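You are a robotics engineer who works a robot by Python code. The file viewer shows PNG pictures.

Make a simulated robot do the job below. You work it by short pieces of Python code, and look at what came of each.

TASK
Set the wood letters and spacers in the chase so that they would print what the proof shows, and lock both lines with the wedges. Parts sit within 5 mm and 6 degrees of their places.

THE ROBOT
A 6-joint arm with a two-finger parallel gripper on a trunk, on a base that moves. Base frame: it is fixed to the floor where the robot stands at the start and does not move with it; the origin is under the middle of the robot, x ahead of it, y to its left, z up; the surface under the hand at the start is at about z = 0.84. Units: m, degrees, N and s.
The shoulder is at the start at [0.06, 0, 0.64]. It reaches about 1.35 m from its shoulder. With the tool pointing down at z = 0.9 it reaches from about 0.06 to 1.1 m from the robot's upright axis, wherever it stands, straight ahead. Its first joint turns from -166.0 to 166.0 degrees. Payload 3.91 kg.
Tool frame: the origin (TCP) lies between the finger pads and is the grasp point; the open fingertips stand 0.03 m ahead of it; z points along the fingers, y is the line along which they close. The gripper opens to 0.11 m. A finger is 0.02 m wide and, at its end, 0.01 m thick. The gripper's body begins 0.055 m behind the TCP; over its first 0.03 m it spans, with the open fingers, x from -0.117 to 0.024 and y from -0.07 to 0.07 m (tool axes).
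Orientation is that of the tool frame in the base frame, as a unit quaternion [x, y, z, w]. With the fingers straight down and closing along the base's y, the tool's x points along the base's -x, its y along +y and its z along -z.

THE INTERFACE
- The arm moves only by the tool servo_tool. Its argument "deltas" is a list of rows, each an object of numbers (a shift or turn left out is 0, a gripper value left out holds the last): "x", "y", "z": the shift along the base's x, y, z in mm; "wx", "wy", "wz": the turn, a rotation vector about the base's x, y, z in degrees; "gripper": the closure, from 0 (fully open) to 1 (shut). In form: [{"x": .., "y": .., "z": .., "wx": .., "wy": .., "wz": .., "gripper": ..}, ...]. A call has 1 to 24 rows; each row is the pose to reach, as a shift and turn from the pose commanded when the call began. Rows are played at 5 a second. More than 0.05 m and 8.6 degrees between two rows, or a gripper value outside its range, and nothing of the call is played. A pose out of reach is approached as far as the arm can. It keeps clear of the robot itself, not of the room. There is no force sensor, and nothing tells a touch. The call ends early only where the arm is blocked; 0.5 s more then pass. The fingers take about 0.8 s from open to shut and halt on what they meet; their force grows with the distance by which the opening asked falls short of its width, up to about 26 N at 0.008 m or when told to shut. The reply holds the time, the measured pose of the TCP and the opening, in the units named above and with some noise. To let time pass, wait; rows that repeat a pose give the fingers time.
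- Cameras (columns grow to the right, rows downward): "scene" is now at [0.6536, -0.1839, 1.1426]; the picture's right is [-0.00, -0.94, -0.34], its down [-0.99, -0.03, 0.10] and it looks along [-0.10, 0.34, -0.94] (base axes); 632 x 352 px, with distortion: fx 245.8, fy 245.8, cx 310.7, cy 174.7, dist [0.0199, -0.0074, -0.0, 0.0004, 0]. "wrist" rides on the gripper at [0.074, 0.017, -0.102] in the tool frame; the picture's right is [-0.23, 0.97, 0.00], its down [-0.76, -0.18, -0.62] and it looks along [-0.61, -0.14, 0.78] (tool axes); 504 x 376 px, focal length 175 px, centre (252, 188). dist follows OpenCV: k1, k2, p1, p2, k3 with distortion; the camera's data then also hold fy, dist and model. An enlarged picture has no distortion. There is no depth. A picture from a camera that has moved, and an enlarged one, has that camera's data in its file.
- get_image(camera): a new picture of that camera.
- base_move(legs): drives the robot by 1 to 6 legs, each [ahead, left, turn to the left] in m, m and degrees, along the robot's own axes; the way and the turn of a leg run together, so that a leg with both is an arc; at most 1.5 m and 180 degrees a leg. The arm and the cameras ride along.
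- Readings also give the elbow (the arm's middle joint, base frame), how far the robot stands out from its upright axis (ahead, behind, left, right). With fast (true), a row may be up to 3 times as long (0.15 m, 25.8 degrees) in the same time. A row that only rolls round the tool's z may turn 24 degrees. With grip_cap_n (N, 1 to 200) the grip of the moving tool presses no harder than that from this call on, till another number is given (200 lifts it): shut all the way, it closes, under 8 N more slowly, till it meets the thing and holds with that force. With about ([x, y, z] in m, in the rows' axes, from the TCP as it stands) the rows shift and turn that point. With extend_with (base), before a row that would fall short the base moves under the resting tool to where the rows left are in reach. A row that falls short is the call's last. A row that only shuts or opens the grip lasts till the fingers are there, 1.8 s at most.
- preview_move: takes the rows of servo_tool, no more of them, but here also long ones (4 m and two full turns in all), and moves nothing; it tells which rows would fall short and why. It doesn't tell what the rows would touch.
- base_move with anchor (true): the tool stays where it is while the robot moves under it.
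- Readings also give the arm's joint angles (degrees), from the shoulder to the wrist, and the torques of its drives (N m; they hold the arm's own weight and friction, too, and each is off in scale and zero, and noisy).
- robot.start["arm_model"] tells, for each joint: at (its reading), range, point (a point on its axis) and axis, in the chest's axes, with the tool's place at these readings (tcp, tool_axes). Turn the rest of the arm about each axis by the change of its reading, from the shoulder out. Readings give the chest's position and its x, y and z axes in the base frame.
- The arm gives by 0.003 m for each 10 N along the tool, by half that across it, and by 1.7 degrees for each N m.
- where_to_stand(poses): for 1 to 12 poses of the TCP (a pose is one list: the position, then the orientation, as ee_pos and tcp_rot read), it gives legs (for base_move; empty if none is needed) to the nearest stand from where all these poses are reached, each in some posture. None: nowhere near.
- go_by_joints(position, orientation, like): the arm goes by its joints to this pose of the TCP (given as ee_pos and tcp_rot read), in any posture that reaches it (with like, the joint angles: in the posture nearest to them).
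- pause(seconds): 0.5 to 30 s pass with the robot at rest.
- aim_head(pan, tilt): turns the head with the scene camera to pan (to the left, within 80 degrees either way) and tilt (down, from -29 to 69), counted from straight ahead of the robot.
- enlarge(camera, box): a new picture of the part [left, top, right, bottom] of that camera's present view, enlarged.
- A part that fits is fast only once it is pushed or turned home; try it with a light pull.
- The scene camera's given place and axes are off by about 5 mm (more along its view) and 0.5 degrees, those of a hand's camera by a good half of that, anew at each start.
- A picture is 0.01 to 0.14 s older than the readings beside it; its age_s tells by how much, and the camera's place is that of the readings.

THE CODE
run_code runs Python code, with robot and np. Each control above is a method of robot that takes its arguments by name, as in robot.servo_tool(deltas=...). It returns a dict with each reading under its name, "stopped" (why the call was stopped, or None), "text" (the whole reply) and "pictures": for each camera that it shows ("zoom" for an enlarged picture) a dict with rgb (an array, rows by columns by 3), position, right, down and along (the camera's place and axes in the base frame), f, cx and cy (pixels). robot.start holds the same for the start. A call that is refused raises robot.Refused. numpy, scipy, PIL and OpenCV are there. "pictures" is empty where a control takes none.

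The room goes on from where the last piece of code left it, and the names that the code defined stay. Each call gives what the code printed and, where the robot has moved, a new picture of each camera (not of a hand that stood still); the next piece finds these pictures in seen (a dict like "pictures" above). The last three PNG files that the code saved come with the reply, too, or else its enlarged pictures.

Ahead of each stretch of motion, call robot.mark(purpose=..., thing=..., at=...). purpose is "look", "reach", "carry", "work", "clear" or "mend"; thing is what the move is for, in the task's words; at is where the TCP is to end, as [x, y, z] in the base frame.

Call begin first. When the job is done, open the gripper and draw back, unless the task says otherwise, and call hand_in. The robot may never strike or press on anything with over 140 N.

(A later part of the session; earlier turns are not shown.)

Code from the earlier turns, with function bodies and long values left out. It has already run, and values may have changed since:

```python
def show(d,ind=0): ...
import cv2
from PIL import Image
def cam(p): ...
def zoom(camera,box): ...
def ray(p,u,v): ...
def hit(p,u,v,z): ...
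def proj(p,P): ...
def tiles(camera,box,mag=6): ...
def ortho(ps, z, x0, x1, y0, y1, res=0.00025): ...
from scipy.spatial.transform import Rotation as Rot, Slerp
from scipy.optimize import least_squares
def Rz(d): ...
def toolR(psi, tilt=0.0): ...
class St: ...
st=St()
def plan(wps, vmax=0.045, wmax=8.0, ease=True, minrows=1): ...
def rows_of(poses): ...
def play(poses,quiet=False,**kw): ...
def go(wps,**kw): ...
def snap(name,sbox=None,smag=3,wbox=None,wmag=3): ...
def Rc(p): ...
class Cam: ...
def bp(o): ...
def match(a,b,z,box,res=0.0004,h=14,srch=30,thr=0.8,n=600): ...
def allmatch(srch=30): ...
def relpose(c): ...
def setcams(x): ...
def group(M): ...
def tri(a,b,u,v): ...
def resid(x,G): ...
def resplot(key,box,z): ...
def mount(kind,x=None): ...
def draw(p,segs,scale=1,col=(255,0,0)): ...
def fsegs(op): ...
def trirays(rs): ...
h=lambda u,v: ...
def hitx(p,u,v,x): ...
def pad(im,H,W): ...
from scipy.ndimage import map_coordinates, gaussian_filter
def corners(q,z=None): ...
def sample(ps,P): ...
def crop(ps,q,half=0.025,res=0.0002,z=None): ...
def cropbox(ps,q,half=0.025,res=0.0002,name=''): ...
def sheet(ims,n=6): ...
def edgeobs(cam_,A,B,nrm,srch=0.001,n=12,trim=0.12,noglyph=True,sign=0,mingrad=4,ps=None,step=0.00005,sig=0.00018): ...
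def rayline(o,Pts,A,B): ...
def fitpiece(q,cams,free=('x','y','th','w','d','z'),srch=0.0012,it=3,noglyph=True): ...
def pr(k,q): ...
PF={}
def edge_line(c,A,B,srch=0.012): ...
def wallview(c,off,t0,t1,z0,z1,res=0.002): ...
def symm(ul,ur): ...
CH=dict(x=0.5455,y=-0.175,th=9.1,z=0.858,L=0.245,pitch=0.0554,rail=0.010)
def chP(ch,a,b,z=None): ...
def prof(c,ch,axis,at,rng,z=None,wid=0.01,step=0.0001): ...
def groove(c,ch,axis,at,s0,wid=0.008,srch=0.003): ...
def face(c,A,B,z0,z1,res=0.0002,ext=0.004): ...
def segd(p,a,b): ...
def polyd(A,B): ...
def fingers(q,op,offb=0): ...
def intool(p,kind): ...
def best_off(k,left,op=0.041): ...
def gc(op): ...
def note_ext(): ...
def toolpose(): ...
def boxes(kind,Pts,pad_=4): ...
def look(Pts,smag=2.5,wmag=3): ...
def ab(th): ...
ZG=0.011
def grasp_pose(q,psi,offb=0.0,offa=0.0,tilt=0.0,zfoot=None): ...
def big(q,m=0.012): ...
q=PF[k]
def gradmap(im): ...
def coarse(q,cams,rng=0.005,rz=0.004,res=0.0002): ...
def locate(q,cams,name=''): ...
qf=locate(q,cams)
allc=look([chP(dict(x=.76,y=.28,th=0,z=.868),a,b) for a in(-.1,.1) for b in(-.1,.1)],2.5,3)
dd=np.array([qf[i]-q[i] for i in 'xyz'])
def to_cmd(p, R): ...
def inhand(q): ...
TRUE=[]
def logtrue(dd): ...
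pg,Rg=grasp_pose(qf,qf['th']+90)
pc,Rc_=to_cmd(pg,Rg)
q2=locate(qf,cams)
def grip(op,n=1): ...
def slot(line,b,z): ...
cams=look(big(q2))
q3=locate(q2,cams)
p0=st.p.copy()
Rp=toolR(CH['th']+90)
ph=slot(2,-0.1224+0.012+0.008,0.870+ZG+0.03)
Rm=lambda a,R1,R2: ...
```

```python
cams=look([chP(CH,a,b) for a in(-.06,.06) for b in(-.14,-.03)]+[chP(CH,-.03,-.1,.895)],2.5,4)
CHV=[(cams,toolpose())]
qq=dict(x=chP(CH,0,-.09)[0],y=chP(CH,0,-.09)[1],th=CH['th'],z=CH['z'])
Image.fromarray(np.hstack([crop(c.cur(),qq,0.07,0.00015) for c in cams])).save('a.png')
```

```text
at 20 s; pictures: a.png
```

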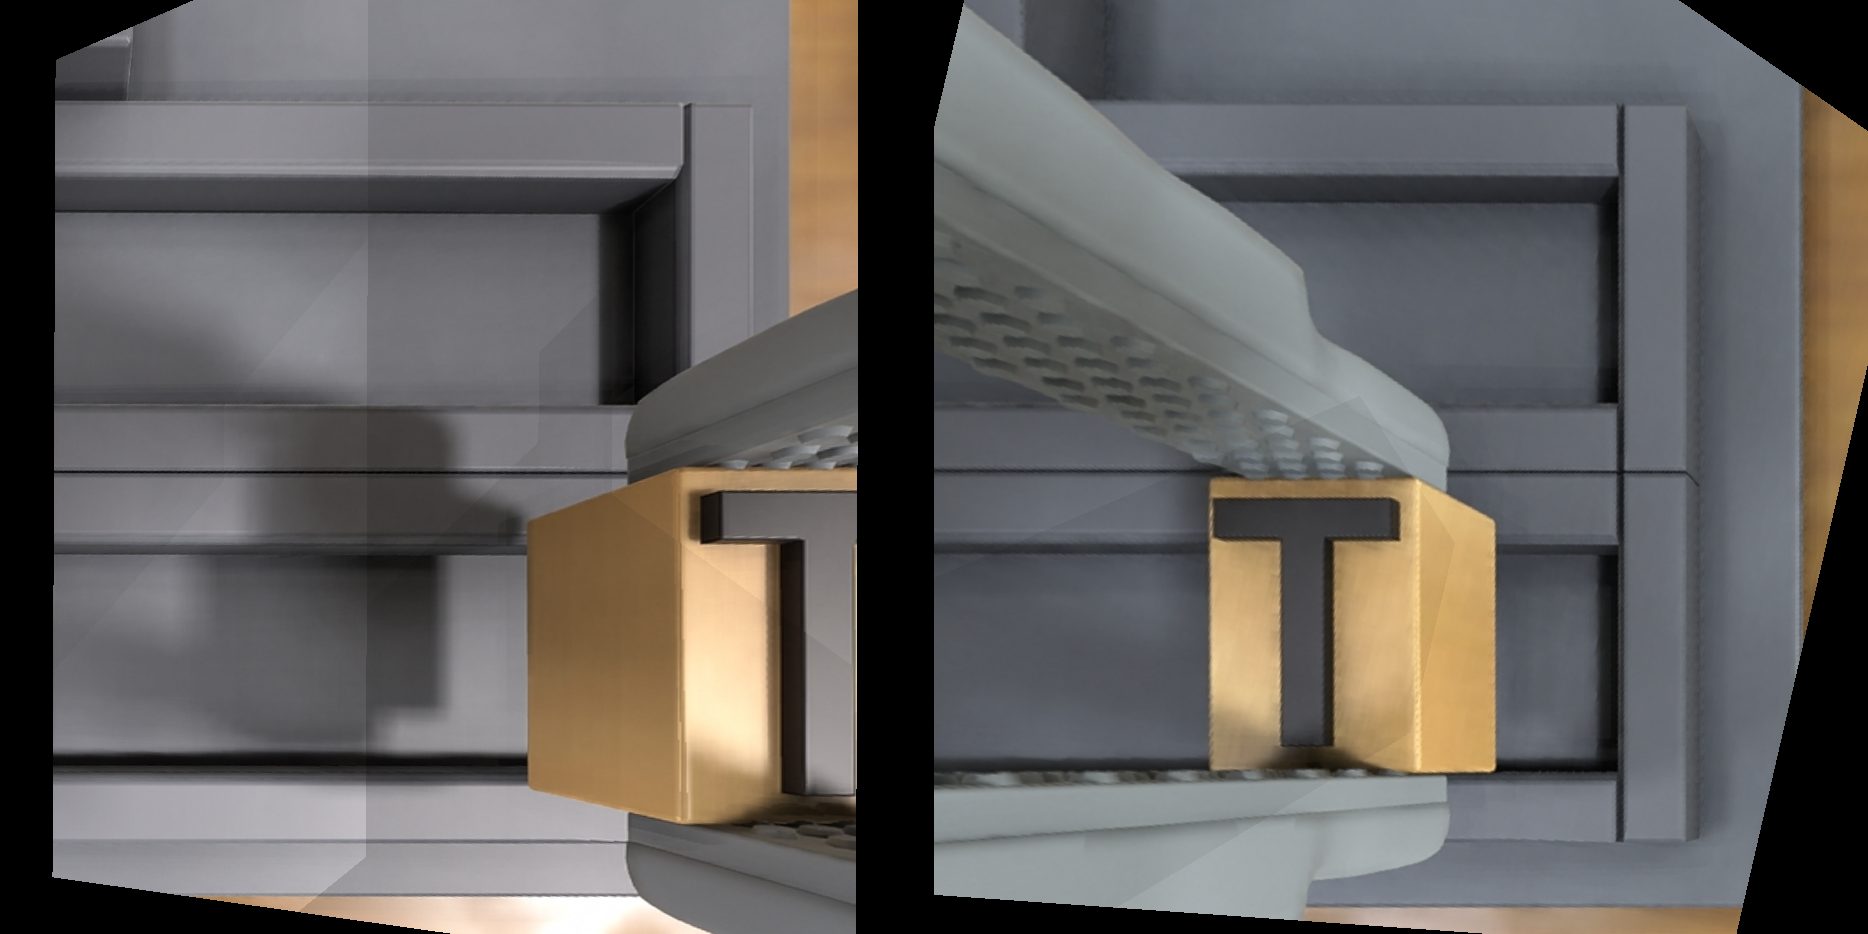

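```python
PLACED={}   # name -> (line,b)
HELD=dict(k='T2',x=-0.00075,z=0.021,pitch=0.0,sg=1)
def hull_mask(c,Pts3,P):
    # which of the points P are hidden behind the convex body Pts3
    H=cv2.convexHull((c.nrm(Pts3)*1000).astype(np.float32)); U=c.nrm(P)*1000; H=H[:,0]; e=np.roll(H,-1,0)-H
    cr=e[None,:,0]*(U[:,None,1]-H[None,:,1])-e[None,:,1]*(U[:,None,0]-H[None,:,0])
    return (cr>=0).all(1)|(cr<=0).all(1)
def box3(x0,x1,y0,y1,z0,z1): return np.array([(x,y,z) for x in(x0,x1) for y in(y0,y1) for z in(z0,z1)])
def occluders(c,ch,held=True,m=0.002):
    p,R=c.tool; op=st.last['opening']/2; B=[]
    for s in(-1,1):
        B.append(box3(-.01-m,.01+m,s*(op-m),s*(op+.010+m),-0.002,.03+m)); B.append(box3(-.01-m,.01+m,s*(op-m),s*(op+.0145+m),-.03 if c.kind=='scene' else -.056,.003))
    if c.kind=='wrist': B.append(box3(-.025,.025,-.057,.057,-.078,-.053))
    if held and HELD: w=PF[HELD['k']]['w']/2+m+0.001; B.append(box3(HELD['x']-w,HELD['x']+w,-.017-m,.017+m,HELD['z']-.004,HELD['z']+.022))
    B=[p+R.apply(b) for b in B]
    for k,(ln,b) in PLACED.items():
        a=(0.5 if ln==1 else -0.5)*ch['pitch']; w=PF[k]['w']/2+0.003
        B.append(np.array([chP(ch,a+sa*.0175,b+sb*w,z) for sa in(-1,1) for sb in(-1,1) for z in(ch['z']+0.003,ch['z']+0.0135)]))
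    B.append(np.array([chP(ch,a,b,z) for a in(.055,.08) for b in(-.043,.043) for z in(ch['z']-.008,ch['z']+.009)]))
    return B
CHM=dict(out=0.0552,rail=0.010,cham=0.001,end=0.1227,depth=0.0087)
def chsegs(ch):
    o=CHM['out']; r=CHM['rail']; c=CHM['cham']; e=CHM['end']; S=[('g','a',0.0,0.0)]
    for s in(-1,1):
        S+=[('e','a',s*o,0.0),('e','a',s*(o-r+c),0.0),('e','a',s*(r-c),0.0),('e','a',s*(o-r),-c),('e','a',s*r,-c),('e','b',s*(e+r),0.0),('e','b',s*(e+c),0.0)]
    return S
def profiles(c,ch,seg,rng,occ,step=0.00005):
    ty,ax,pos,dz=seg; s=np.arange(-rng,rng+1e-9,step); a,b=ab(ch['th']); nrm,al=(a,b) if ax=='a' else (b,a)
    ts=np.arange(-0.116,0.117,0.008) if ax=='a' else np.array([-.04,-.032,-.024,-.016,.016,.024,.032,.04])
    m=np.array([ch['x'],ch['y'],ch['z']+dz])+nrm*pos+ts[:,None]*al; ok=np.linalg.norm(m-c.p,axis=1)<0.24
    for d in(-nrm*min(rng,0.002),nrm*min(rng,0.002),al*.003,-al*.003):
        for B in occ: ok&=~hull_mask(c,B,m+d)
    m=m[ok]
    if not len(m): return m,s,np.zeros((0,len(s))),nrm
    P=m[:,None,None,:]+np.linspace(-.003,.003,7)[None,:,None,None]*al+s[None,None,:,None]*nrm
    I=sample(c.cur(),P).mean(3).mean(1); k=~np.isnan(I).any(1); return m[k],s,np.log(I[k]+25),nrm
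def resp(I,ty):
    return np.maximum(gaussian_filter(I,(0,3.5),order=(0,2),mode='nearest'),0)*12 if ty=='g' else np.abs(gaussian_filter(I,(0,3),order=(0,1),mode='nearest'))*6
def fitchase(cams,ch0,held=True,verbose=False,coarse_=True):
    ch=dict(ch0); a,b=ab(ch['th']); segs=chsegs(ch)
    if coarse_:
        D=[]
        for c in cams:
            occ=occluders(c,ch,held)
            for sg in segs:
                m,s,I,nrm=profiles(c,ch,sg,0.009,occ)
                if len(m): D.append((c,sg,m,s,np.minimum(resp(I,sg[0]),0.12 if sg[0]=='g' else 0.05),nrm))
        def score(ax,u,dz):
            sc=np.zeros(np.broadcast(u,dz).shape)
            for c,sg,m,s,Rr,nrm in D:
                if sg[1]!=ax: continue
                lat=(m[0]-c.p)@nrm; hh=c.p[2]-m[0,2]; pos=(lat+u)*hh/(hh-dz)-lat
                sc+=np.interp(pos,s,gaussian_filter(Rr.sum(0),3))*(3 if sg[0]=='g' else 1)
            return sc
        U,Z=np.meshgrid(np.arange(-.006,.006,.0001),np.arange(-.005,.005,.0001)); sc=score('a',U,Z); j=sc.argmax(); da,dz=U.ravel()[j],Z.ravel()[j]
        u=np.arange(-.006,.006,.0001); sb=score('b',u,dz+0*u); db=u[sb.argmax()] if sb.max()>0 else 0
        ch['x'],ch['y'],_=chP(ch,da,db); ch['z']+=dz
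    for it in range(2):
        obs=[]
        for c in cams:
            occ=occluders(c,ch,held)
            for sg in segs:
                m,s,I,nrm=profiles(c,ch,sg,0.0012,occ)
                if not len(m): continue
                Rr=resp(I,sg[0]); Rr[:,np.abs(s)>(0.0006 if it==0 else 0.00045)]=0; j=Rr.argmax(1); k=(Rr.max(1)>0.008)&(np.abs(s[j])<(0.00055 if it==0 else 0.0004))
                if k.any(): obs.append((c,sg,m[k]+s[j[k],None]*nrm))
        def mk(v):
            c2=dict(ch); c2['x'],c2['y'],_=chP(ch,v[0]*1e-3,v[1]*1e-3); c2['z']+=v[2]*1e-3; c2['th']+=v[3]; return c2
        def rs(v):
            c2=mk(v); out=[]
            for c,(ty,ax,pos,dz),Pn in obs:
                A,B=(chP(c2,pos,0,c2['z']+dz),chP(c2,pos,.1,c2['z']+dz)) if ax=='a' else (chP(c2,0,pos,c2['z']+dz),chP(c2,.1,pos,c2['z']+dz))
                out.append(rayline(c.p,Pn,A,B)*1000*(2 if ty=='g' else 1))
            return out
        so=least_squares(lambda v:np.r_[np.hstack(rs(v)),v*0.05],np.zeros(4),loss='cauchy',f_scale=0.15); R_=rs(so.x); ch=mk(so.x)
    if verbose:
        for (c,sg,Pn),r in zip(obs,R_): print(c.kind,sg,len(r),np.median(r).round(2),r.std().round(2))
    ch['nb']=sum(len(o[2]) for o in obs if o[1][1]=='b'); ch['na']=sum(len(o[2]) for o in obs if o[1][1]=='a')
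    d=np.array([ch[i]-ch0[i] for i in 'xyz']); print('chase seen-map a,b,z',np.round([d@a*1e3,d@b*1e3,d[2]*1e3],2),'th',round(ch['th']-ch0['th'],2),'n',ch['na'],ch['nb'],'med',np.median(np.abs(so.fun)).round(2))
    return ch
chf=fitchase(cams,CH,verbose=True)
def fitheld(cams,k,x0,z0,sg=1,pitch0=0.0):
    # the held part in tool axes: top-face centre (x,0,z) and pitch about the closing axis
    q=PF[k]; w=q['w']/2; hh=q['h']; v=np.array([x0*1e3,z0*1e3,pitch0])
    def edges(v):
        Rp=Rot.from_euler('y',v[2],degrees=True); o=np.array([v[0],0,v[1]])*1e-3; E={}
        wb=w if k[:3]!='wed' else w-0.0018
        for nm,xx,zz in(('tl',-w,0),('tr',w,0),('bl',-wb,hh),('br',wb,hh)): E[nm]=[o+Rp.apply([xx,yy,zz]) for yy in(-.013,.013)]
        return E
    for srch in(0.002,0.001,0.0006):
        E=edges(v); obs=[]
        for c in cams:
            p,R=c.tool
            for nm in(('tl','tr','bl') if c.kind=='scene' else ('tl','tr','br')):
                A,B=[p+R.apply(e) for e in E[nm]]; nn=np.cross(B-A,(A+B)/2-c.p); nn/=np.linalg.norm(nn)
                Pn=edgeobs(c,A,B,nn,srch,n=10,trim=0.03,noglyph=(nm[0]=='t' and k[0].isupper()),mingrad=3,sig=0.00012)
                if len(Pn): obs.append((c,nm,Pn))
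        def rs(v):
            E=edges(v); return [rayline(c.p,Pn,*[c.tool[0]+c.tool[1].apply(e) for e in E[nm]])*1000 for c,nm,Pn in obs]
        so=least_squares(lambda u:np.r_[np.hstack(rs(u)),(u-v)*0.03],v,loss='cauchy',f_scale=0.12); v=so.x
    print('held x %.2f z %.2f pitch %.2f'%tuple(v),[(c.kind[0],nm,len(r),round(float(np.median(r)),2)) for (c,nm,Pn),r in zip(obs,rs(v))])
    return dict(k=k,x=v[0]*1e-3,z=v[1]*1e-3,pitch=v[2],sg=sg)
HELD=fitheld(cams,'T2',-0.00075,0.021)
```

```text
scene ('g', 'a', 0.0, 0.0) 9 -0.01 0.01
scene ('e', 'a', -0.0552, 0.0) 9 -0.07 0.03
scene ('e', 'a', -0.0462, 0.0) 4 0.23 0.02
scene ('e', 'a', -0.009000000000000001, 0.0) 7 0.19 0.07
scene ('e', 'a', -0.0452, -0.001) 6 0.28 0.03
scene ('e', 'b', -0.1327, 0.0) 2 0.02 0.0
scene ('e', 'b', -0.1237, 0.0) 3 -0.12 0.0
scene ('e', 'a', 0.0552, 0.0) 9 0.08 0.02
scene ('e', 'a', 0.0462, 0.0) 11 0.08 0.0
scene ('e', 'a', 0.009000000000000001, 0.0) 7 -0.05 0.08
scene ('e', 'a', 0.0452, -0.001) 11 0.04 0.11
scene ('e', 'a', 0.01, -0.001) 6 -0.32 0.03
wrist ('g', 'a', 0.0, 0.0) 6 -0.3 0.04
wrist ('e', 'a', -0.0552, 0.0) 2 -0.05 0.12
wrist ('e', 'a', -0.0462, 0.0) 1 0.03 0.0
wrist ('e', 'a', -0.009000000000000001, 0.0) 5 0.1 0.06
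wrist ('e', 'a', -0.0452, -0.001) 1 -0.32 0.0
wrist ('e', 'b', -0.1327, 0.0) 8 -0.08 0.04
wrist ('e', 'b', -0.1237, 0.0) 8 0.24 0.04
wrist ('e', 'a', 0.0552, 0.0) 8 -0.01 0.02
wrist ('e', 'a', 0.0462, 0.0) 2 -0.35 0.0
wrist ('e', 'a', 0.009000000000000001, 0.0) 1 -0.28 0.0
wrist ('e', 'a', 0.0452, -0.001) 7 -0.05 0.04
wrist ('e', 'a', 0.01, -0.001) 2 -0.01 0.0
chase seen-map a,b,z [-0.57  0.08 -0.26] th -0.13 n 114 21 med 0.08
held x -0.89 z 21.32 pitch -0.16 [('s', 'tl', 3, 0.34), ('s', 'bl', 10, -0.03), ('w', 'tr', 10, -0.03), ('w', 'br', 10, 0.01)]
at 20 s; pictures: none, as the robot has not moved
```

```python
WN=lambda k:{'I':0.014,'W':0.032,'wid':0.040,'nar':0.014,'wed':0.016}.get(k[:3] if k[0].islower() else k[0],0.024)
def place_pose(ch,line,b,up,H=None):
    # TCP pose that puts the held part's foot centre at (line,b), 'up' above the channel floor
    H=H or HELD; psi=ch['th']+90*H['sg']; R=toolR(psi,-H['pitch']*PSIGN)
    foot=np.array([H['x'],0,H['z']])+Rot.from_euler('y',H['pitch'],degrees=True).apply([0,0,PF[H['k']]['h']])
    return chP(ch,(0.5 if line==1 else -0.5)*2*(CHM['out']/2),b,ch['z']-CHM['depth']+up)-R.apply(foot),R
PSIGN=1
Rt=toolR(30,-5*PSIGN)*Rot.from_euler('y',5,degrees=True); print(Rt.apply([0,0,1]))
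def lower(ch,line,b,gap=0.003,over=0.0005,up=0.0004):
    W=[to_cmd(*place_pose(ch,line,b+g,u)) for g,u in((gap,0.013),(gap,0.008),(gap,up),(-over,up))]
    poses=[(W[0][0],W[0][1],st.g),(W[1][0],W[1][1],st.g),((W[1][0]+W[2][0])/2,W[1][1],st.g),(W[2][0],W[2][1],st.g)]
    n=max(1,int(np.ceil((gap+over)/0.006)))
    poses+=[(W[2][0]+(W[3][0]-W[2][0])*(i+1)/n,W[3][1],st.g) for i in range(n)]
    return play(poses)
def held_in_chase(ch,H=None):
    H=H or HELD; p,R=toolpose(); a,b=ab(ch['th']); Rp=Rot.from_euler('y',H['pitch'],degrees=True)
    foot=p+R.apply(np.array([H['x'],0,H['z']])+Rp.apply([0,0,PF[H['k']]['h']])); d=foot-[ch['x'],ch['y'],ch['z']-CHM['depth']]
    yv=R.apply([0,1,0]); zv=(R*Rp).apply([0,0,1])
    print('foot a %.2f b %.2f up %.2f  yaw %.2f lean %.2f %.2f; tips over rail %.2f'%(d@a*1e3,d@b*1e3,d[2]*1e3,np.degrees(np.arctan((yv@b)/(yv@a))),np.degrees(zv@a),np.degrees(zv@b),(p+R.apply([0,0,.03]))[2]*1e3-ch['z']*1e3)); return d@a,d@b,d[2]
```

```text
[-1.34049137e-17 -3.59183579e-18 -1.00000000e+00]
at 20 s; pictures: none, as the robot has not moved
```

```python
END=-0.1227
held_in_chase(chf)
lower(chf,2,END+0.012)
def chlook(line,b):
    a=(0.5 if line==1 else -0.5)*CH['pitch']
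    return look([chP(CH,aa,bb) for aa in(-.06,.06) for bb in(max(b-0.06,-.14),min(b+0.075,.14))]+[chP(CH,a,b,st.p[2]-0.018)],2.5,4)
cams=chlook(2,END+0.012); ch2=fitchase(cams,chf); H2=fitheld(cams,'T2',HELD['x'],HELD['z']); held_in_chase(ch2,H2)
def chview(cams,ch,b,z=None,half=0.05,f='a.png'):
    P=chP(ch,0,b); qq=dict(x=P[0],y=P[1],th=ch['th'],z=ch['z'] if z is None else z)
    Image.fromarray(np.hstack([crop(c.cur(),qq,half,0.00018) for c in cams])).save(f)
chview(cams,ch2,-0.09,half=0.062)
```

```text
foot a -27.85 b -99.67 up 25.65  yaw 0.20 lean -0.06 0.41; tips over rail 28.26
t 21.0 pos [0.5346, -0.2921, 0.8881] err mm [-1.1  0.4  2.3] rot [0.24 0.11 0.44] open 0.033 J [31.5, -2.3, 0.0, 111.8, -0.1, 70.3, -130.7] tq [1.56, -18.62, -1.75, -24.95, 0.07, -0.12, 0.0] stop None
chase seen-map a,b,z [-0.65 -2.4   0.22] th 0.23 n 106 18 med 0.12
held x -0.76 z 20.64 pitch -1.93 [('s', 'tl', 10, -0.01), ('s', 'tr', 8, 0.07), ('s', 'bl', 10, -0.18), ('w', 'tr', 10, 0.01)]
foot a -27.55 b -109.41 up 0.91  yaw 0.13 lean -0.02 1.77; tips over rail 2.84
at 21 s; pictures: scene, wrist, a.png
```

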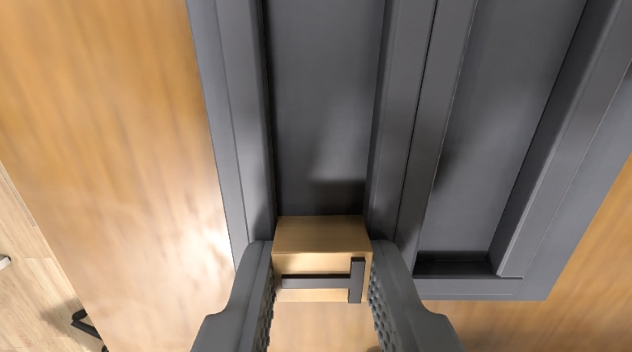

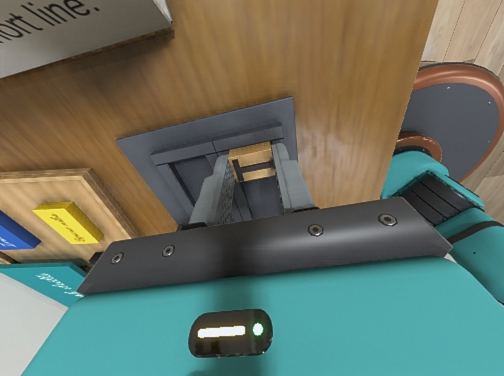

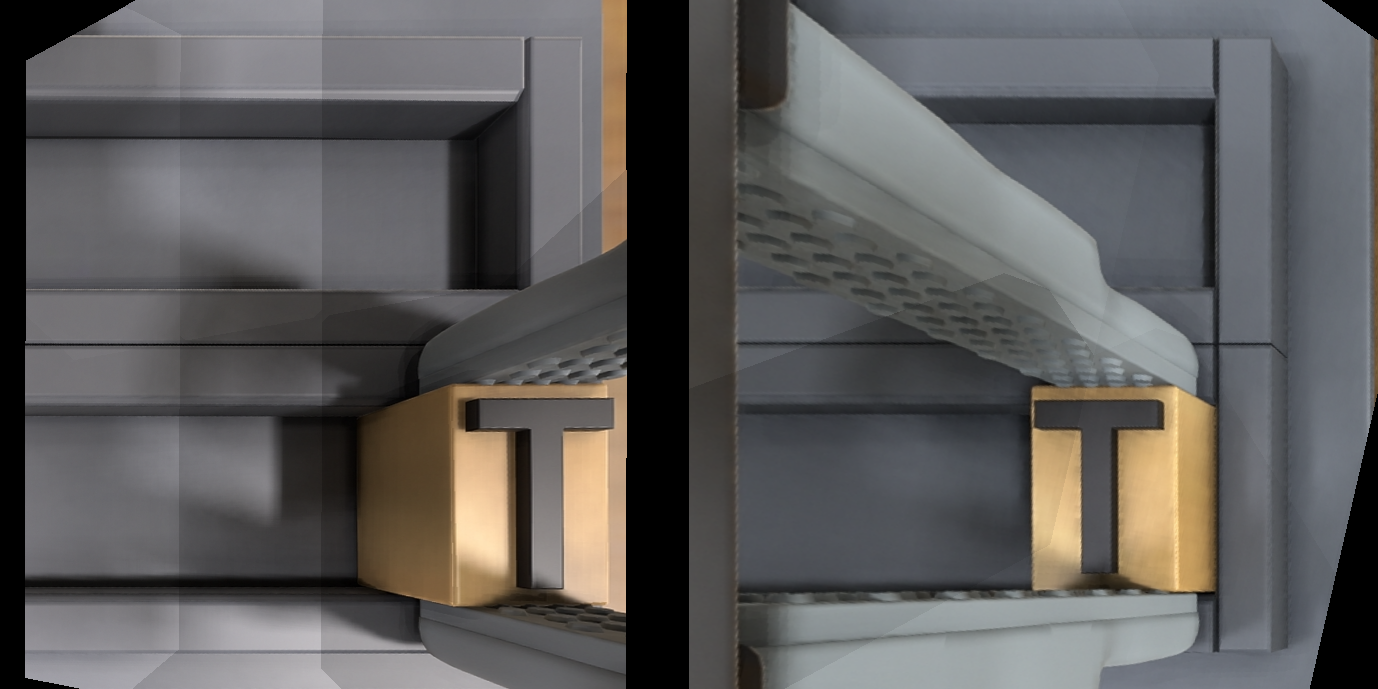

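```python
held_in_chase(ch2,HELD)
def tcrop(c,plane,res=0.0001):
    p,R=c.tool
    if plane=='top': g=np.arange(-.022,.022,res); P=np.stack(np.broadcast_arrays(g[None,:],g[:,None],0.0213+0*g[:,None]),-1)
    return np.nan_to_num(sample(c.cur(),p+P@R.as_matrix().T)).astype(np.uint8)
Image.fromarray(np.vstack([np.hstack([tcrop(c,'top') for c in cc]) for cc in (CHV[0][0],cams)])).resize((1320,1320)).save('a.png')
_=fitchase(cams,ch2,verbose=True,coarse_=False)
```

```text
foot a -27.55 b -109.91 up 0.22  yaw 0.13 lean -0.01 0.00; tips over rail 2.84
scene ('g', 'a', 0.0, 0.0) 8 -0.07 0.05
scene ('e', 'a', -0.0552, 0.0) 8 -0.25 0.25
scene ('e', 'a', -0.0462, 0.0) 6 0.09 0.04
scene ('e', 'a', -0.009000000000000001, 0.0) 7 0.11 0.06
scene ('e', 'a', -0.0452, -0.001) 7 0.04 0.05
scene ('e', 'a', -0.01, -0.001) 2 0.32 0.02
scene ('e', 'b', -0.1327, 0.0) 3 0.0 0.0
scene ('e', 'b', -0.1237, 0.0) 3 0.17 0.02
scene ('e', 'a', 0.0552, 0.0) 9 -0.07 0.06
scene ('e', 'a', 0.0462, 0.0) 8 0.23 0.03
scene ('e', 'a', 0.009000000000000001, 0.0) 5 -0.02 0.1
scene ('e', 'a', 0.0452, -0.001) 10 0.06 0.16
scene ('e', 'a', 0.01, -0.001) 9 -0.21 0.05
wrist ('g', 'a', 0.0, 0.0) 1 -0.45 0.0
wrist ('e', 'a', -0.009000000000000001, 0.0) 3 -0.08 0.04
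wrist ('e', 'a', -0.01, -0.001) 3 0.34 0.0
wrist ('e', 'b', -0.1327, 0.0) 8 -0.07 0.04
wrist ('e', 'b', -0.1237, 0.0) 4 0.26 0.02
wrist ('e', 'a', 0.0552, 0.0) 7 0.05 0.03
wrist ('e', 'a', 0.0462, 0.0) 5 -0.32 0.03
wrist ('e', 'a', 0.0452, -0.001) 5 0.04 0.05
wrist ('e', 'a', 0.01, -0.001) 1 0.04 0.0
chase seen-map a,b,z [-0.01  0.01  0.02] th -0.0 n 104 18 med 0.12
at 21 s; pictures: a.png
```

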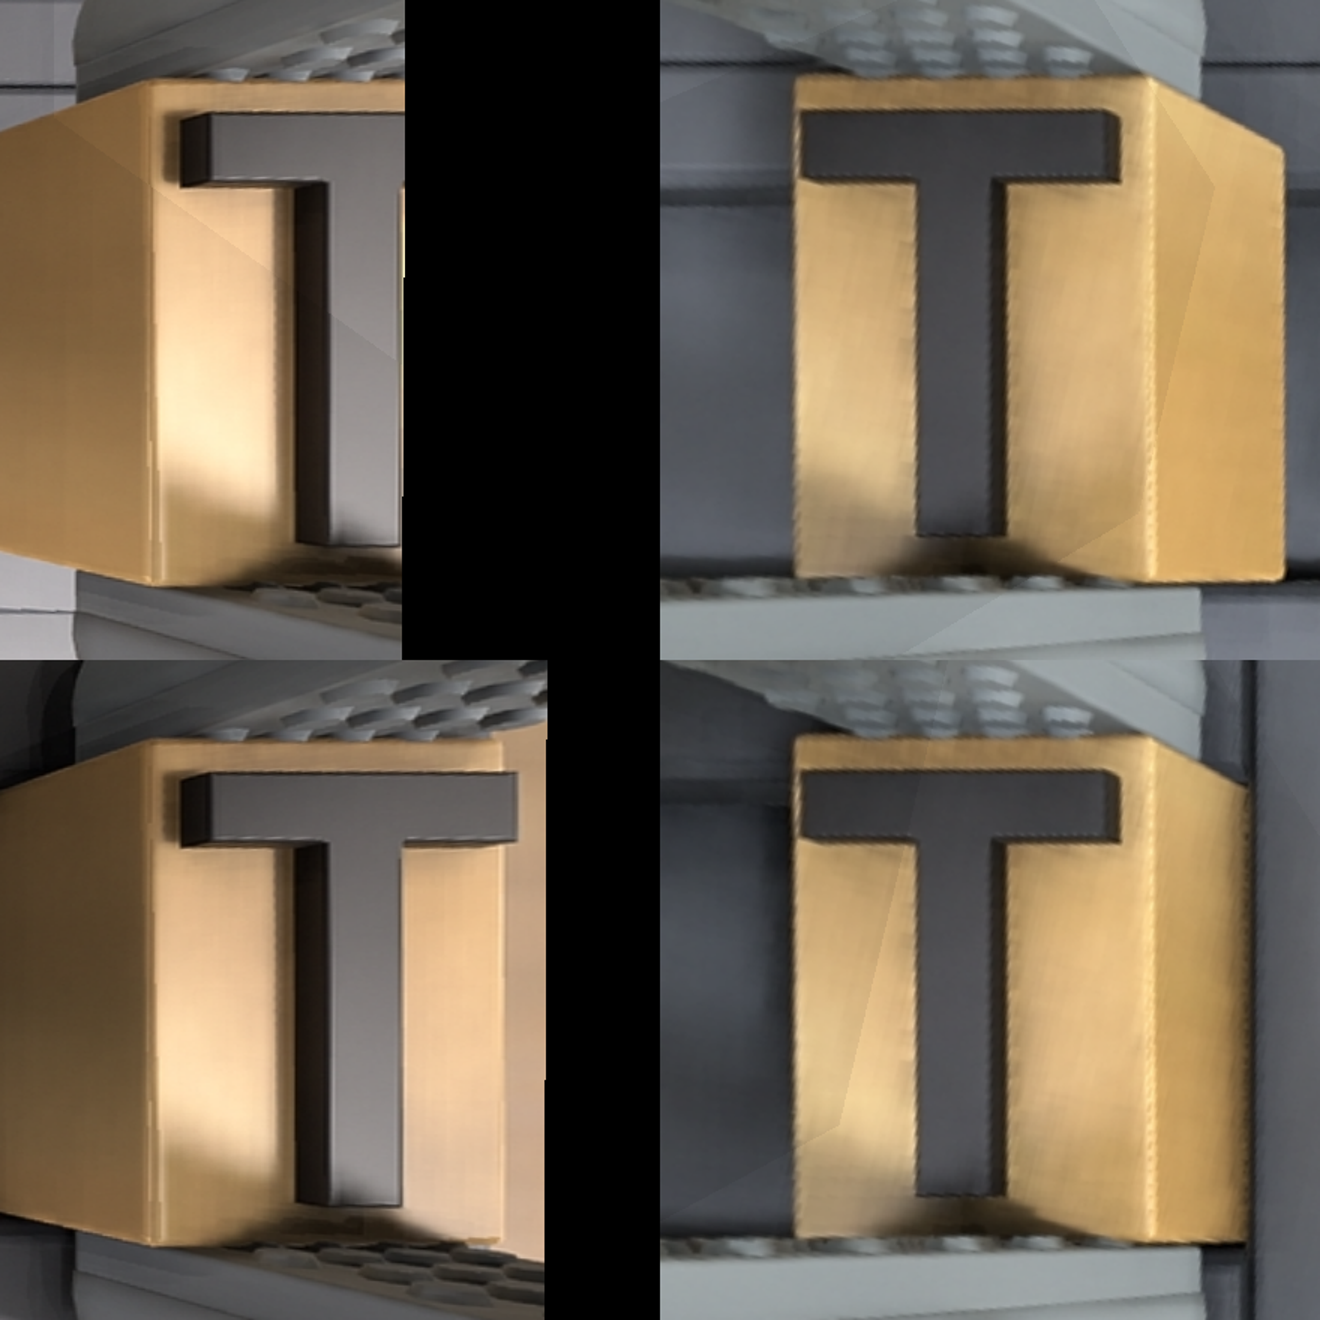

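```python
OPEN=0.041; ZG=0.0113
NAME=lambda k:('letter '+k[0]) if k[0].isupper() else {'wid':'wide spacer','nar':'narrow spacer','wed':'wedge'}[k[:3]]
OFFT=np.array([-0.002,-0.001,0.003])   # true - commanded at the tray
def ypath(pA,RA,psiA,tiltA,pB,psiB,tiltB,up1,up2,zc,g=None,mid=None):
    # lift, arc across with the turn spread over the way, come down; psi is not wrapped
    W=[(pA+[0,0,up1],RA,None,0.028)]
    n=max(6,int(np.ceil(abs(psiB-psiA)/25)))
    for t in np.linspace(0,1,n+1)[1:]:
        p=pA+(pB-pA)*t
        if mid is not None: p=p+np.array([mid[0],mid[1],0])*np.sin(np.pi*t)
        zb=(pA[2]+up1)*(1-t)+(pB[2]+up2)*t; p[2]=zb+max(0,zc-zb)*min(1,np.sin(np.pi*t)*1.6)
        W.append((p,toolR(psiA+(psiB-psiA)*t,tiltA+(tiltB-tiltA)*t),g))
    W.append((pB,toolR(psiB,tiltB),None,0.022))
    return W
st.psi=CH['th']+90; st.tilt=0.0
G_={}
def reach(k,psi,offb=0.0,offa=0.0,tilt=0.0,op=OPEN,sg=1,release=True,hov=0.028,mid=None,zc=0.96):
    global HELD
    q=PF[k]; G_.update(k=k,psi=psi,offb=offb,offa=offa,tilt=tilt,sg=sg)
    pg,Rg=grasp_pose(q,psi,offb,offa,tilt); ph=pg+[0,0,hov]-OFFT
    if release:
        robot.mark(purpose='clear',thing=NAME(HELD['k']),at=(st.p+[0,0,0.025]).round(4).tolist())
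        grip(OPEN); HELD=None
    robot.mark(purpose='reach',thing=NAME(k),at=pg.round(4).tolist())
    go(ypath(st.p.copy(),st.R,st.psi,st.tilt,ph,psi,tilt,0.025,0.015,zc,gc(op),mid)); st.psi,st.tilt=psi,tilt; note_ext()
    cams=look(big(q)); qf=locate(q,cams); G_['qf']=qf; G_['cams']=cams; logtrue(np.array([qf[i]-q[i] for i in 'xyz']))
    Image.fromarray(np.hstack([cropbox(c.cur(),qf,0.04,0.00016) for c in cams])).save('a.png')
PLACED['T2']=(2,END+0.012+0.0007)
reach('H2',PF['H2']['th']+90,offb=0.001)
```

```text
t 22.2 pos [0.5351, -0.2918, 0.8885] err mm [-0.6  0.7  2.7] rot [-0.16 -0.   -0.3 ] open 0.0413 J [31.4, -2.4, 0.0, 111.8, -0.5, 70.1, -129.8] tq [0.99, -19.14, -1.69, -25.05, 0.18, 0.0, 0.03] stop None
t 26.7 pos [0.5704, 0.2589, 0.9176] err mm [-0.4 -0.1  2.6] rot [-0.04 -0.11 -0.33] open 0.0413 J [-27.0, -1.5, 0.0, 107.7, -0.2, 73.6, -111.2] tq [1.21, -20.41, -1.98, -25.9, 0.39, 0.03, -0.01] stop None
  extent ahead tool dir [ 0.74 -0.67  0.  ] 67.3 mm
  extent left tool dir [-0.67 -0.74 -0.  ] 101.3 mm
seen - map mm [ 0.83  1.29 -0.19] th 0.32 n 75 med 0.03
  true-cmd [-1.27 -1.42  2.79] reading-true [ 0.83  1.29 -0.19]
at 27 s; pictures: scene, wrist, a.png
```

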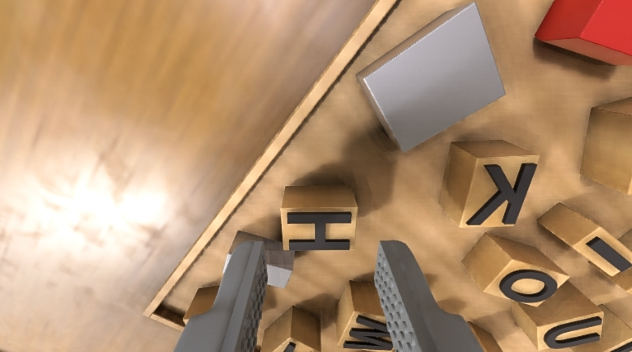

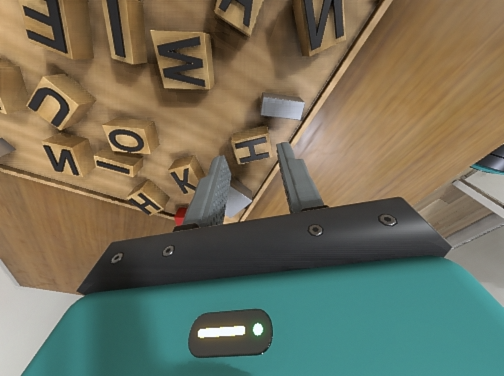

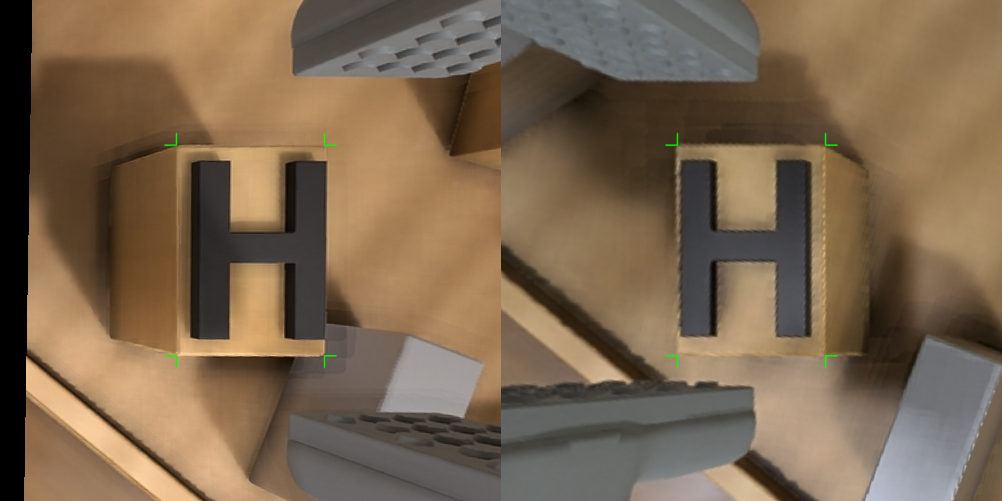

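```python
OFFC=np.array([-0.0006,0.0016,0.0025]); CH['z']=0.8553
LINES={2:['T2','H2','I1','C','K','narrow1','D','O','W','N1','wedge2'],1:['wide1','T1','H1','I2','N2','narrow2','U','P','wide2','wedge1']}
def where(k):
    for ln,L in LINES.items():
        if k in L: i=L.index(k); return ln,END+sum(WN(j) for j in L[:i])+WN(k)/2,(L[i-1] if i else None)
def placed_q(ch,k,b=None):
    ln,b0=PLACED[k]; P=chP(ch,(0.5 if ln==1 else -0.5)*CHM['out'],b0 if b is None else b)
    return dict(PF[k],x=P[0],y=P[1],z=ch['z']-CHM['depth']+PF[k]['h'],th=ch['th'])
def see_placed(ch,k,cams,show=True):
    q=placed_q(ch,k); qf=fitpiece(coarse(q,cams,rng=0.0025,rz=0.0002) if 0 else q,cams,free=('x','y','th'),srch=0.0016,it=3)
    a,b=ab(ch['th']); d=np.array([qf['x']-ch['x'],qf['y']-ch['y'],0]); ln,bn,_=where(k)
    if show: print('  %s: a %.2f b-nominal %.2f th %.2f n %d med %.2f'%(k,(d@a-(0.5 if ln==1 else -0.5)*CHM['out'])*1e3,(d@b-bn)*1e3,qf['th']-ch['th'],qf['n'],qf['rms']))
    return qf,d@b
def take(gripop=0.028):
    global HELD
    k=G_['k']; qf=G_['qf']; psi=G_['psi']+(qf['th']-PF[k]['th'])
    pg,Rg=grasp_pose(qf,psi,G_['offb'],G_['offa'],G_['tilt']); pc,Rc_=to_cmd(pg,Rg); st.psi=psi
    d=pc-st.p; poses=[(st.p+d*np.array(f),Rc_,st.g) for f in([.8,.8,.25],[1,1,.6],[1,1,.88],[1,1,1])]
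    play(poses+[(pc,Rc_,gc(gripop))])
    top=Rg.inv().apply(np.array([qf['x'],qf['y'],qf['z']])-pg)
    HELD=dict(k=k,x=top[0],z=top[2],pitch=-G_['tilt']*PSIGN,sg=G_['sg'])
    assert 0.031<st.last['opening']<0.0355, 'grip width'
def carry(gap=0.007,up=0.0145,zc=0.96,mid=None,up1=0.03):
    k=HELD['k']; ln,b,prev=where(k); pp,Rp=place_pose(CH,ln,b+gap,up); psi=CH['th']+90*HELD['sg']; tilt=-HELD['pitch']*PSIGN
    robot.mark(purpose='carry',thing=NAME(k),at=place_pose(CH,ln,b,0)[0].round(4).tolist())
    go(ypath(st.p.copy(),st.R,st.psi,st.tilt,pp-OFFC,psi,tilt,up1,0.018,zc,None,mid)); st.psi,st.tilt=psi,tilt; note_ext()
    hover()
def hover(refit=True):
    global HELD
    k=HELD['k']; ln,b,prev=where(k); a=(0.5 if ln==1 else -0.5)*CH['pitch']; p,R=toolpose()
    Pts=[chP(CH,aa,bb) for aa in(-.06,.06) for bb in(max(b-0.07,-.14),min(b+0.075,.14))]+list(p+R.apply(box3(-.026,.026,-.02,.02,.018,.042)))
    cams=look(Pts,2.5,4); ch=fitchase(cams,CH); G_['cams']=cams
    if refit: HELD=fitheld(cams,k,HELD['x'],HELD['z'],HELD['sg'],HELD['pitch'])
    held_in_chase(ch); G_['ch']=ch; G_['b']=b; ims=[]
    rc=[cams[1] if HELD['sg']>0 else cams[0]]
    if prev:
        qf,bp_=see_placed(ch,prev,rc); G_['b']=bp_+WN(prev)/2+WN(k)/2; G_['bprev']=bp_
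        ims.append(cropbox(rc[0].cur(),qf,0.045,0.00016))
    P=chP(ch,0,b); qq=dict(x=P[0],y=P[1],th=ch['th'],z=ch['z'])
    for c in cams:
        im=crop(c.cur(),qq,0.0675,0.00024)
        for aa in(0,.0552,-.0552,.0452,-.0452,.01,-.01):
            v=int(round((0.0675-aa)/0.00024))
            for u in range(0,562,60): im[v,u:u+8]=(0,255,0)
        ims.append(im)
    Image.fromarray(np.hstack([pad(i,564,i.shape[1]) for i in ims])).save('a.png')
take(); carry()
```

```text
t 28.5 pos [0.5689, 0.2592, 0.89] err mm [-1.2 -0.2  2.8] rot [-0.15 -0.07  0.15] open 0.0335 J [-27.1, -0.9, 0.0, 110.1, 0.0, 70.6, -112.2] tq [1.51, -20.33, -1.8, -24.73, 0.18, 0.06, 0.01] stop None
t 32.7 pos [0.5299, -0.2592, 0.9014] err mm [-0.8  0.4  1.5] rot [ 0.15  0.17 -0.02] open 0.0335 J [28.9, -4.5, 0.0, 112.5, 0.0, 72.0, -128.0] tq [0.67, -17.67, -2.1, -25.37, 0.15, -0.09, 0.05] stop None
  extent ahead tool dir [ 0.16 -0.99 -0.  ] 67.8 mm
  extent right tool dir [ 0.99  0.16 -0.  ] 101.7 mm
chase seen-map a,b,z [-0.37 -1.1  -1.02] th -0.1 n 127 12 med 0.11
held x 2.69 z 22.54 pitch -5.09 [('s', 'tl', 8, -0.06), ('s', 'bl', 10, 0.02), ('w', 'tr', 6, 0.1), ('w', 'br', 10, -0.02)]
foot a -27.61 b -79.61 up 13.36  yaw 0.08 lean -0.16 5.26; tips over rail 17.12
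  T2: a 0.00 b-nominal 0.37 th 0.22 n 15 med 0.00
at 33 s; pictures: scene, wrist, a.png
```

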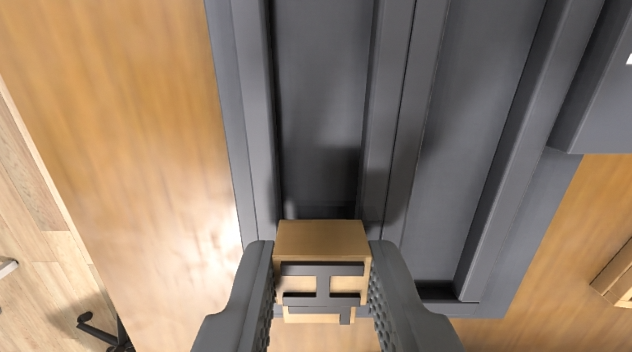

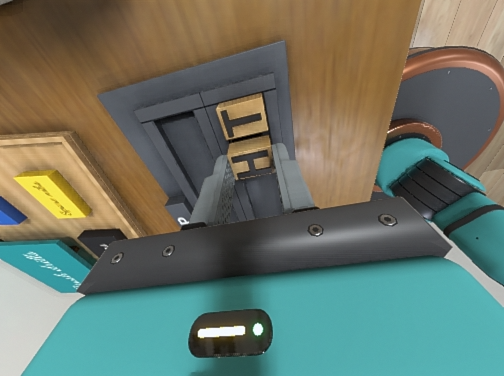

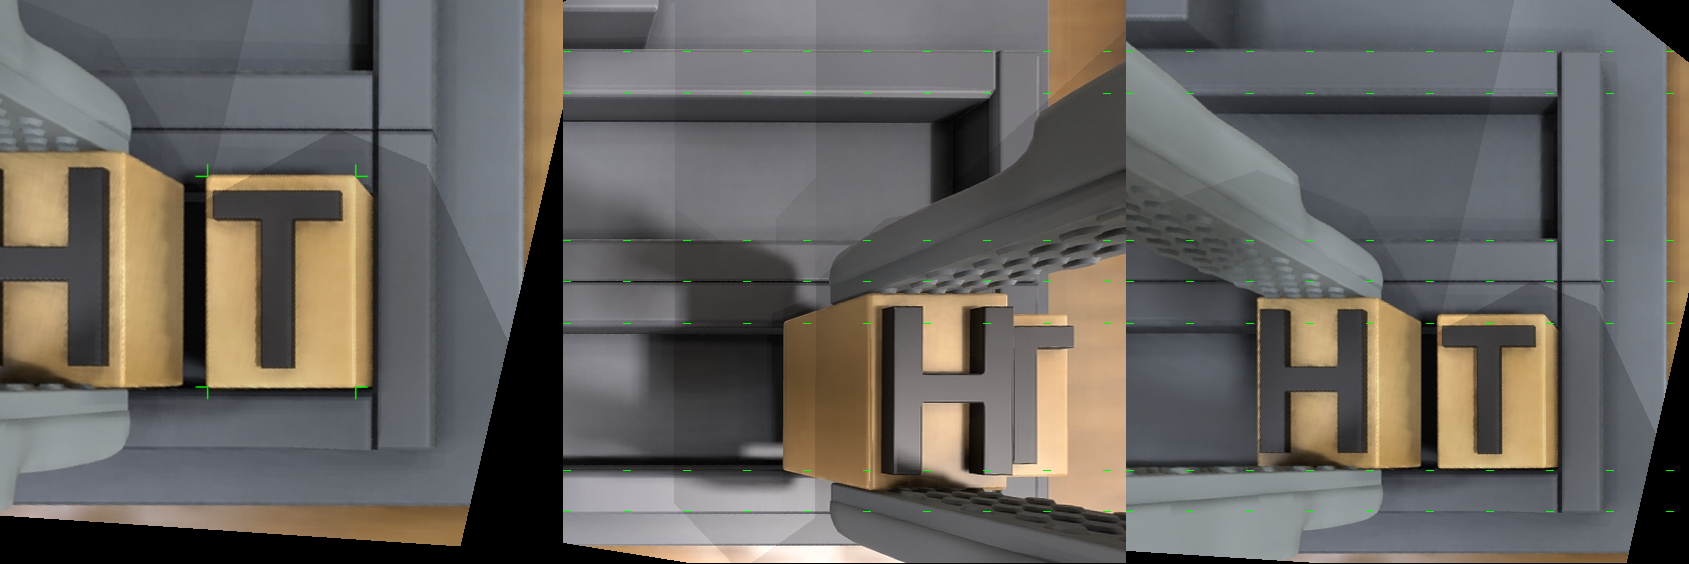

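```python
def heldsegs(H):
    q=PF[H['k']]; w=q['w']/2; Rp=Rot.from_euler('y',H['pitch'],degrees=True); o=np.array([H['x'],0,H['z']]); hh=q['h']
    P=lambda x,y,z:o+Rp.apply([x,y,z]); S=[]
    for xx in(-w,w):
        for zz in(0,hh): S+=[(P(xx,-.021,zz),P(xx,-.012,zz)),(P(xx,.021,zz),P(xx,.012,zz))]
    return S
def showheld(H,f='b.png'):
    a=intool(zoom('scene',[235,210,410,308]),'scene'); b=intool(zoom('wrist',[210,125,294,188]),'wrist')
    Image.fromarray(np.hstack([pad(draw(a,heldsegs(H),1.5),564,948),draw(b,heldsegs(H),1.5)])).save(f)
showheld(HELD)
```

```text
at 33 s; pictures: b.png
```

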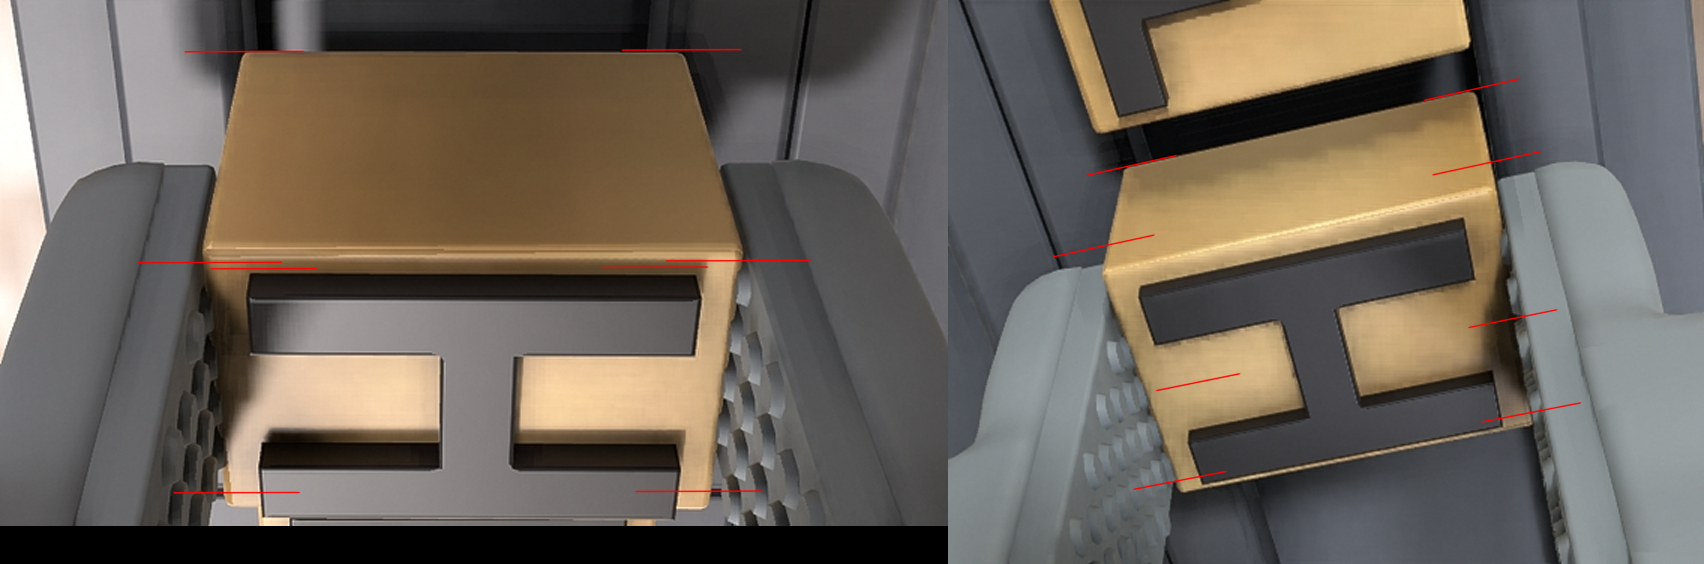

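```python
def edgeobs(cam_,A,B,nrm,srch=0.001,n=12,trim=0.12,noglyph=True,sign=0,mingrad=4,ps=None,step=0.00005,sig=0.00018):
    ps=ps or cam_.cur(); t=np.linspace(trim,1-trim,n); s=np.arange(-srch-4*sig,srch+4*sig+1e-9,step)
    dirv=(B-A); dt=np.linspace(-.4,.4,5)*(1-2*trim)/n
    P=A+(t[:,None,None,None]+dt[None,:,None,None])*dirv+s[None,None,:,None]*nrm
    I=sample(ps,P).mean(1); out=[]
    for i in range(n):
        if np.isnan(I[i]).any(): continue
        g=gaussian_filter(I[i],(sig/step,0),order=(1,0),mode='nearest')*(0.00045/step)
        m=np.linalg.norm(g,axis=1) if sign==0 else sign*g.sum(1)/1.732
        m[np.abs(s)>srch]=0
        if noglyph:   # the inner side (s>0) must be the part's own face
            dark=(I[i].max(1)<150)&(I[i][:,0]-I[i][:,2]<25)
            bad=np.array([dark[min(j+7,len(s)-1):j+13].any() for j in range(len(s))])
            out_dark=np.array([dark[max(j-10,0):max(j-6,1)].any() for j in range(len(s))])
            m[bad]=0
        j=m.argmax()
        if m[j]<mingrad or abs(s[j])>srch-1.5*step or m[j-1]==0 or m[j+1]==0: continue
        out.append(A+t[i]*dirv+s[j]*nrm)
    return np.array(out).reshape(-1,3)
_fp=fitpiece
def fitheld(cams,k,x0,z0,sg=1,pitch0=0.0):
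    q=PF[k]; w=q['w']/2; hh=q['h']-0.0001; v=np.array([x0*1e3,z0*1e3]); Rp=Rot.from_euler('y',pitch0,degrees=True)
    def edges(v):
        o=np.array([v[0],0,v[1]])*1e-3; wb=w if k[:3]!='wed' else w-0.0018
        return {nm:[o+Rp.apply([xx,yy,zz]) for yy in(-.013,.013)] for nm,xx,zz in(('bl',-wb,hh),('br',wb,hh))}
    for srch in(0.0022,0.0007):
        E=edges(v); obs=[]
        for c in cams:
            p,R=c.tool; nm='bl' if c.kind=='scene' else 'br'
            A,B=[p+R.apply(e) for e in E[nm]]; nn=np.cross(B-A,(A+B)/2-c.p); nn/=np.linalg.norm(nn)
            Pn=edgeobs(c,A,B,nn,srch,n=10,trim=0.03,noglyph=False,mingrad=3,sig=0.00012)
            if len(Pn): obs.append((c,nm,Pn))
        def rs(v):
            E=edges(v); return [rayline(c.p,Pn,*[c.tool[0]+c.tool[1].apply(e) for e in E[nm]])*1000 for c,nm,Pn in obs]
        so=least_squares(lambda u:np.r_[np.hstack(rs(u)),(u-v)*0.03],v,loss='cauchy',f_scale=0.12); v=so.x
    print('held x %.2f z %.2f (expected %.2f %.2f)'%(v[0],v[1],x0*1e3,z0*1e3),[(nm,len(r),round(float(np.std(r)),2)) for (c,nm,Pn),r in zip(obs,rs(v))])
    return dict(k=k,x=v[0]*1e-3,z=v[1]*1e-3,pitch=pitch0,sg=sg)
def see_placed(ch,k,cams,show=True):
    q=placed_q(ch,k); qf=fitpiece(q,cams,free=('x','y','th'),srch=0.0016,it=3,noglyph=k[0].isupper())
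    a,b=ab(ch['th']); d=np.array([qf['x']-ch['x'],qf['y']-ch['y'],0]); ln,bn,_=where(k)
    if show: print('  %s: a %.2f b-nominal %.2f th %.2f n %d med %.2f'%(k,(d@a-(0.5 if ln==1 else -0.5)*CHM['out'])*1e3,(d@b-bn)*1e3,qf['th']-ch['th'],qf['n'],qf['rms']))
    return qf,d@b
def locate(q,cams,name='',k=None):
    qf=fitpiece(coarse(q,cams),cams,free=('x','y','th','z'),srch=0.0008,noglyph=q['h']>0.019 and q['w']!=PF['wedge1']['w'])
    print('seen - map mm',(np.array([qf[i]-q[i] for i in 'xyz'])*1000).round(2),'th',round(qf['th']-q['th'],2),'n',qf['n'],'med',round(qf['rms'],2))
    return qf
HELD=dict(k='H2',x=0.001,z=0.0213,pitch=0.0,sg=1)
hover(); showheld(HELD)
```

```text
chase seen-map a,b,z [-0.36 -1.09 -1.04] th -0.1 n 128 12 med 0.11
held x 1.47 z 22.14 (expected 1.00 21.30) [('bl', 10, 0.04), ('br', 10, 0.02)]
foot a -27.61 b -80.17 up 13.70  yaw 0.09 lean -0.15 0.17; tips over rail 17.14
  T2: a -0.08 b-nominal 0.45 th 0.22 n 51 med 0.10
at 33 s; pictures: a.png, b.png
```

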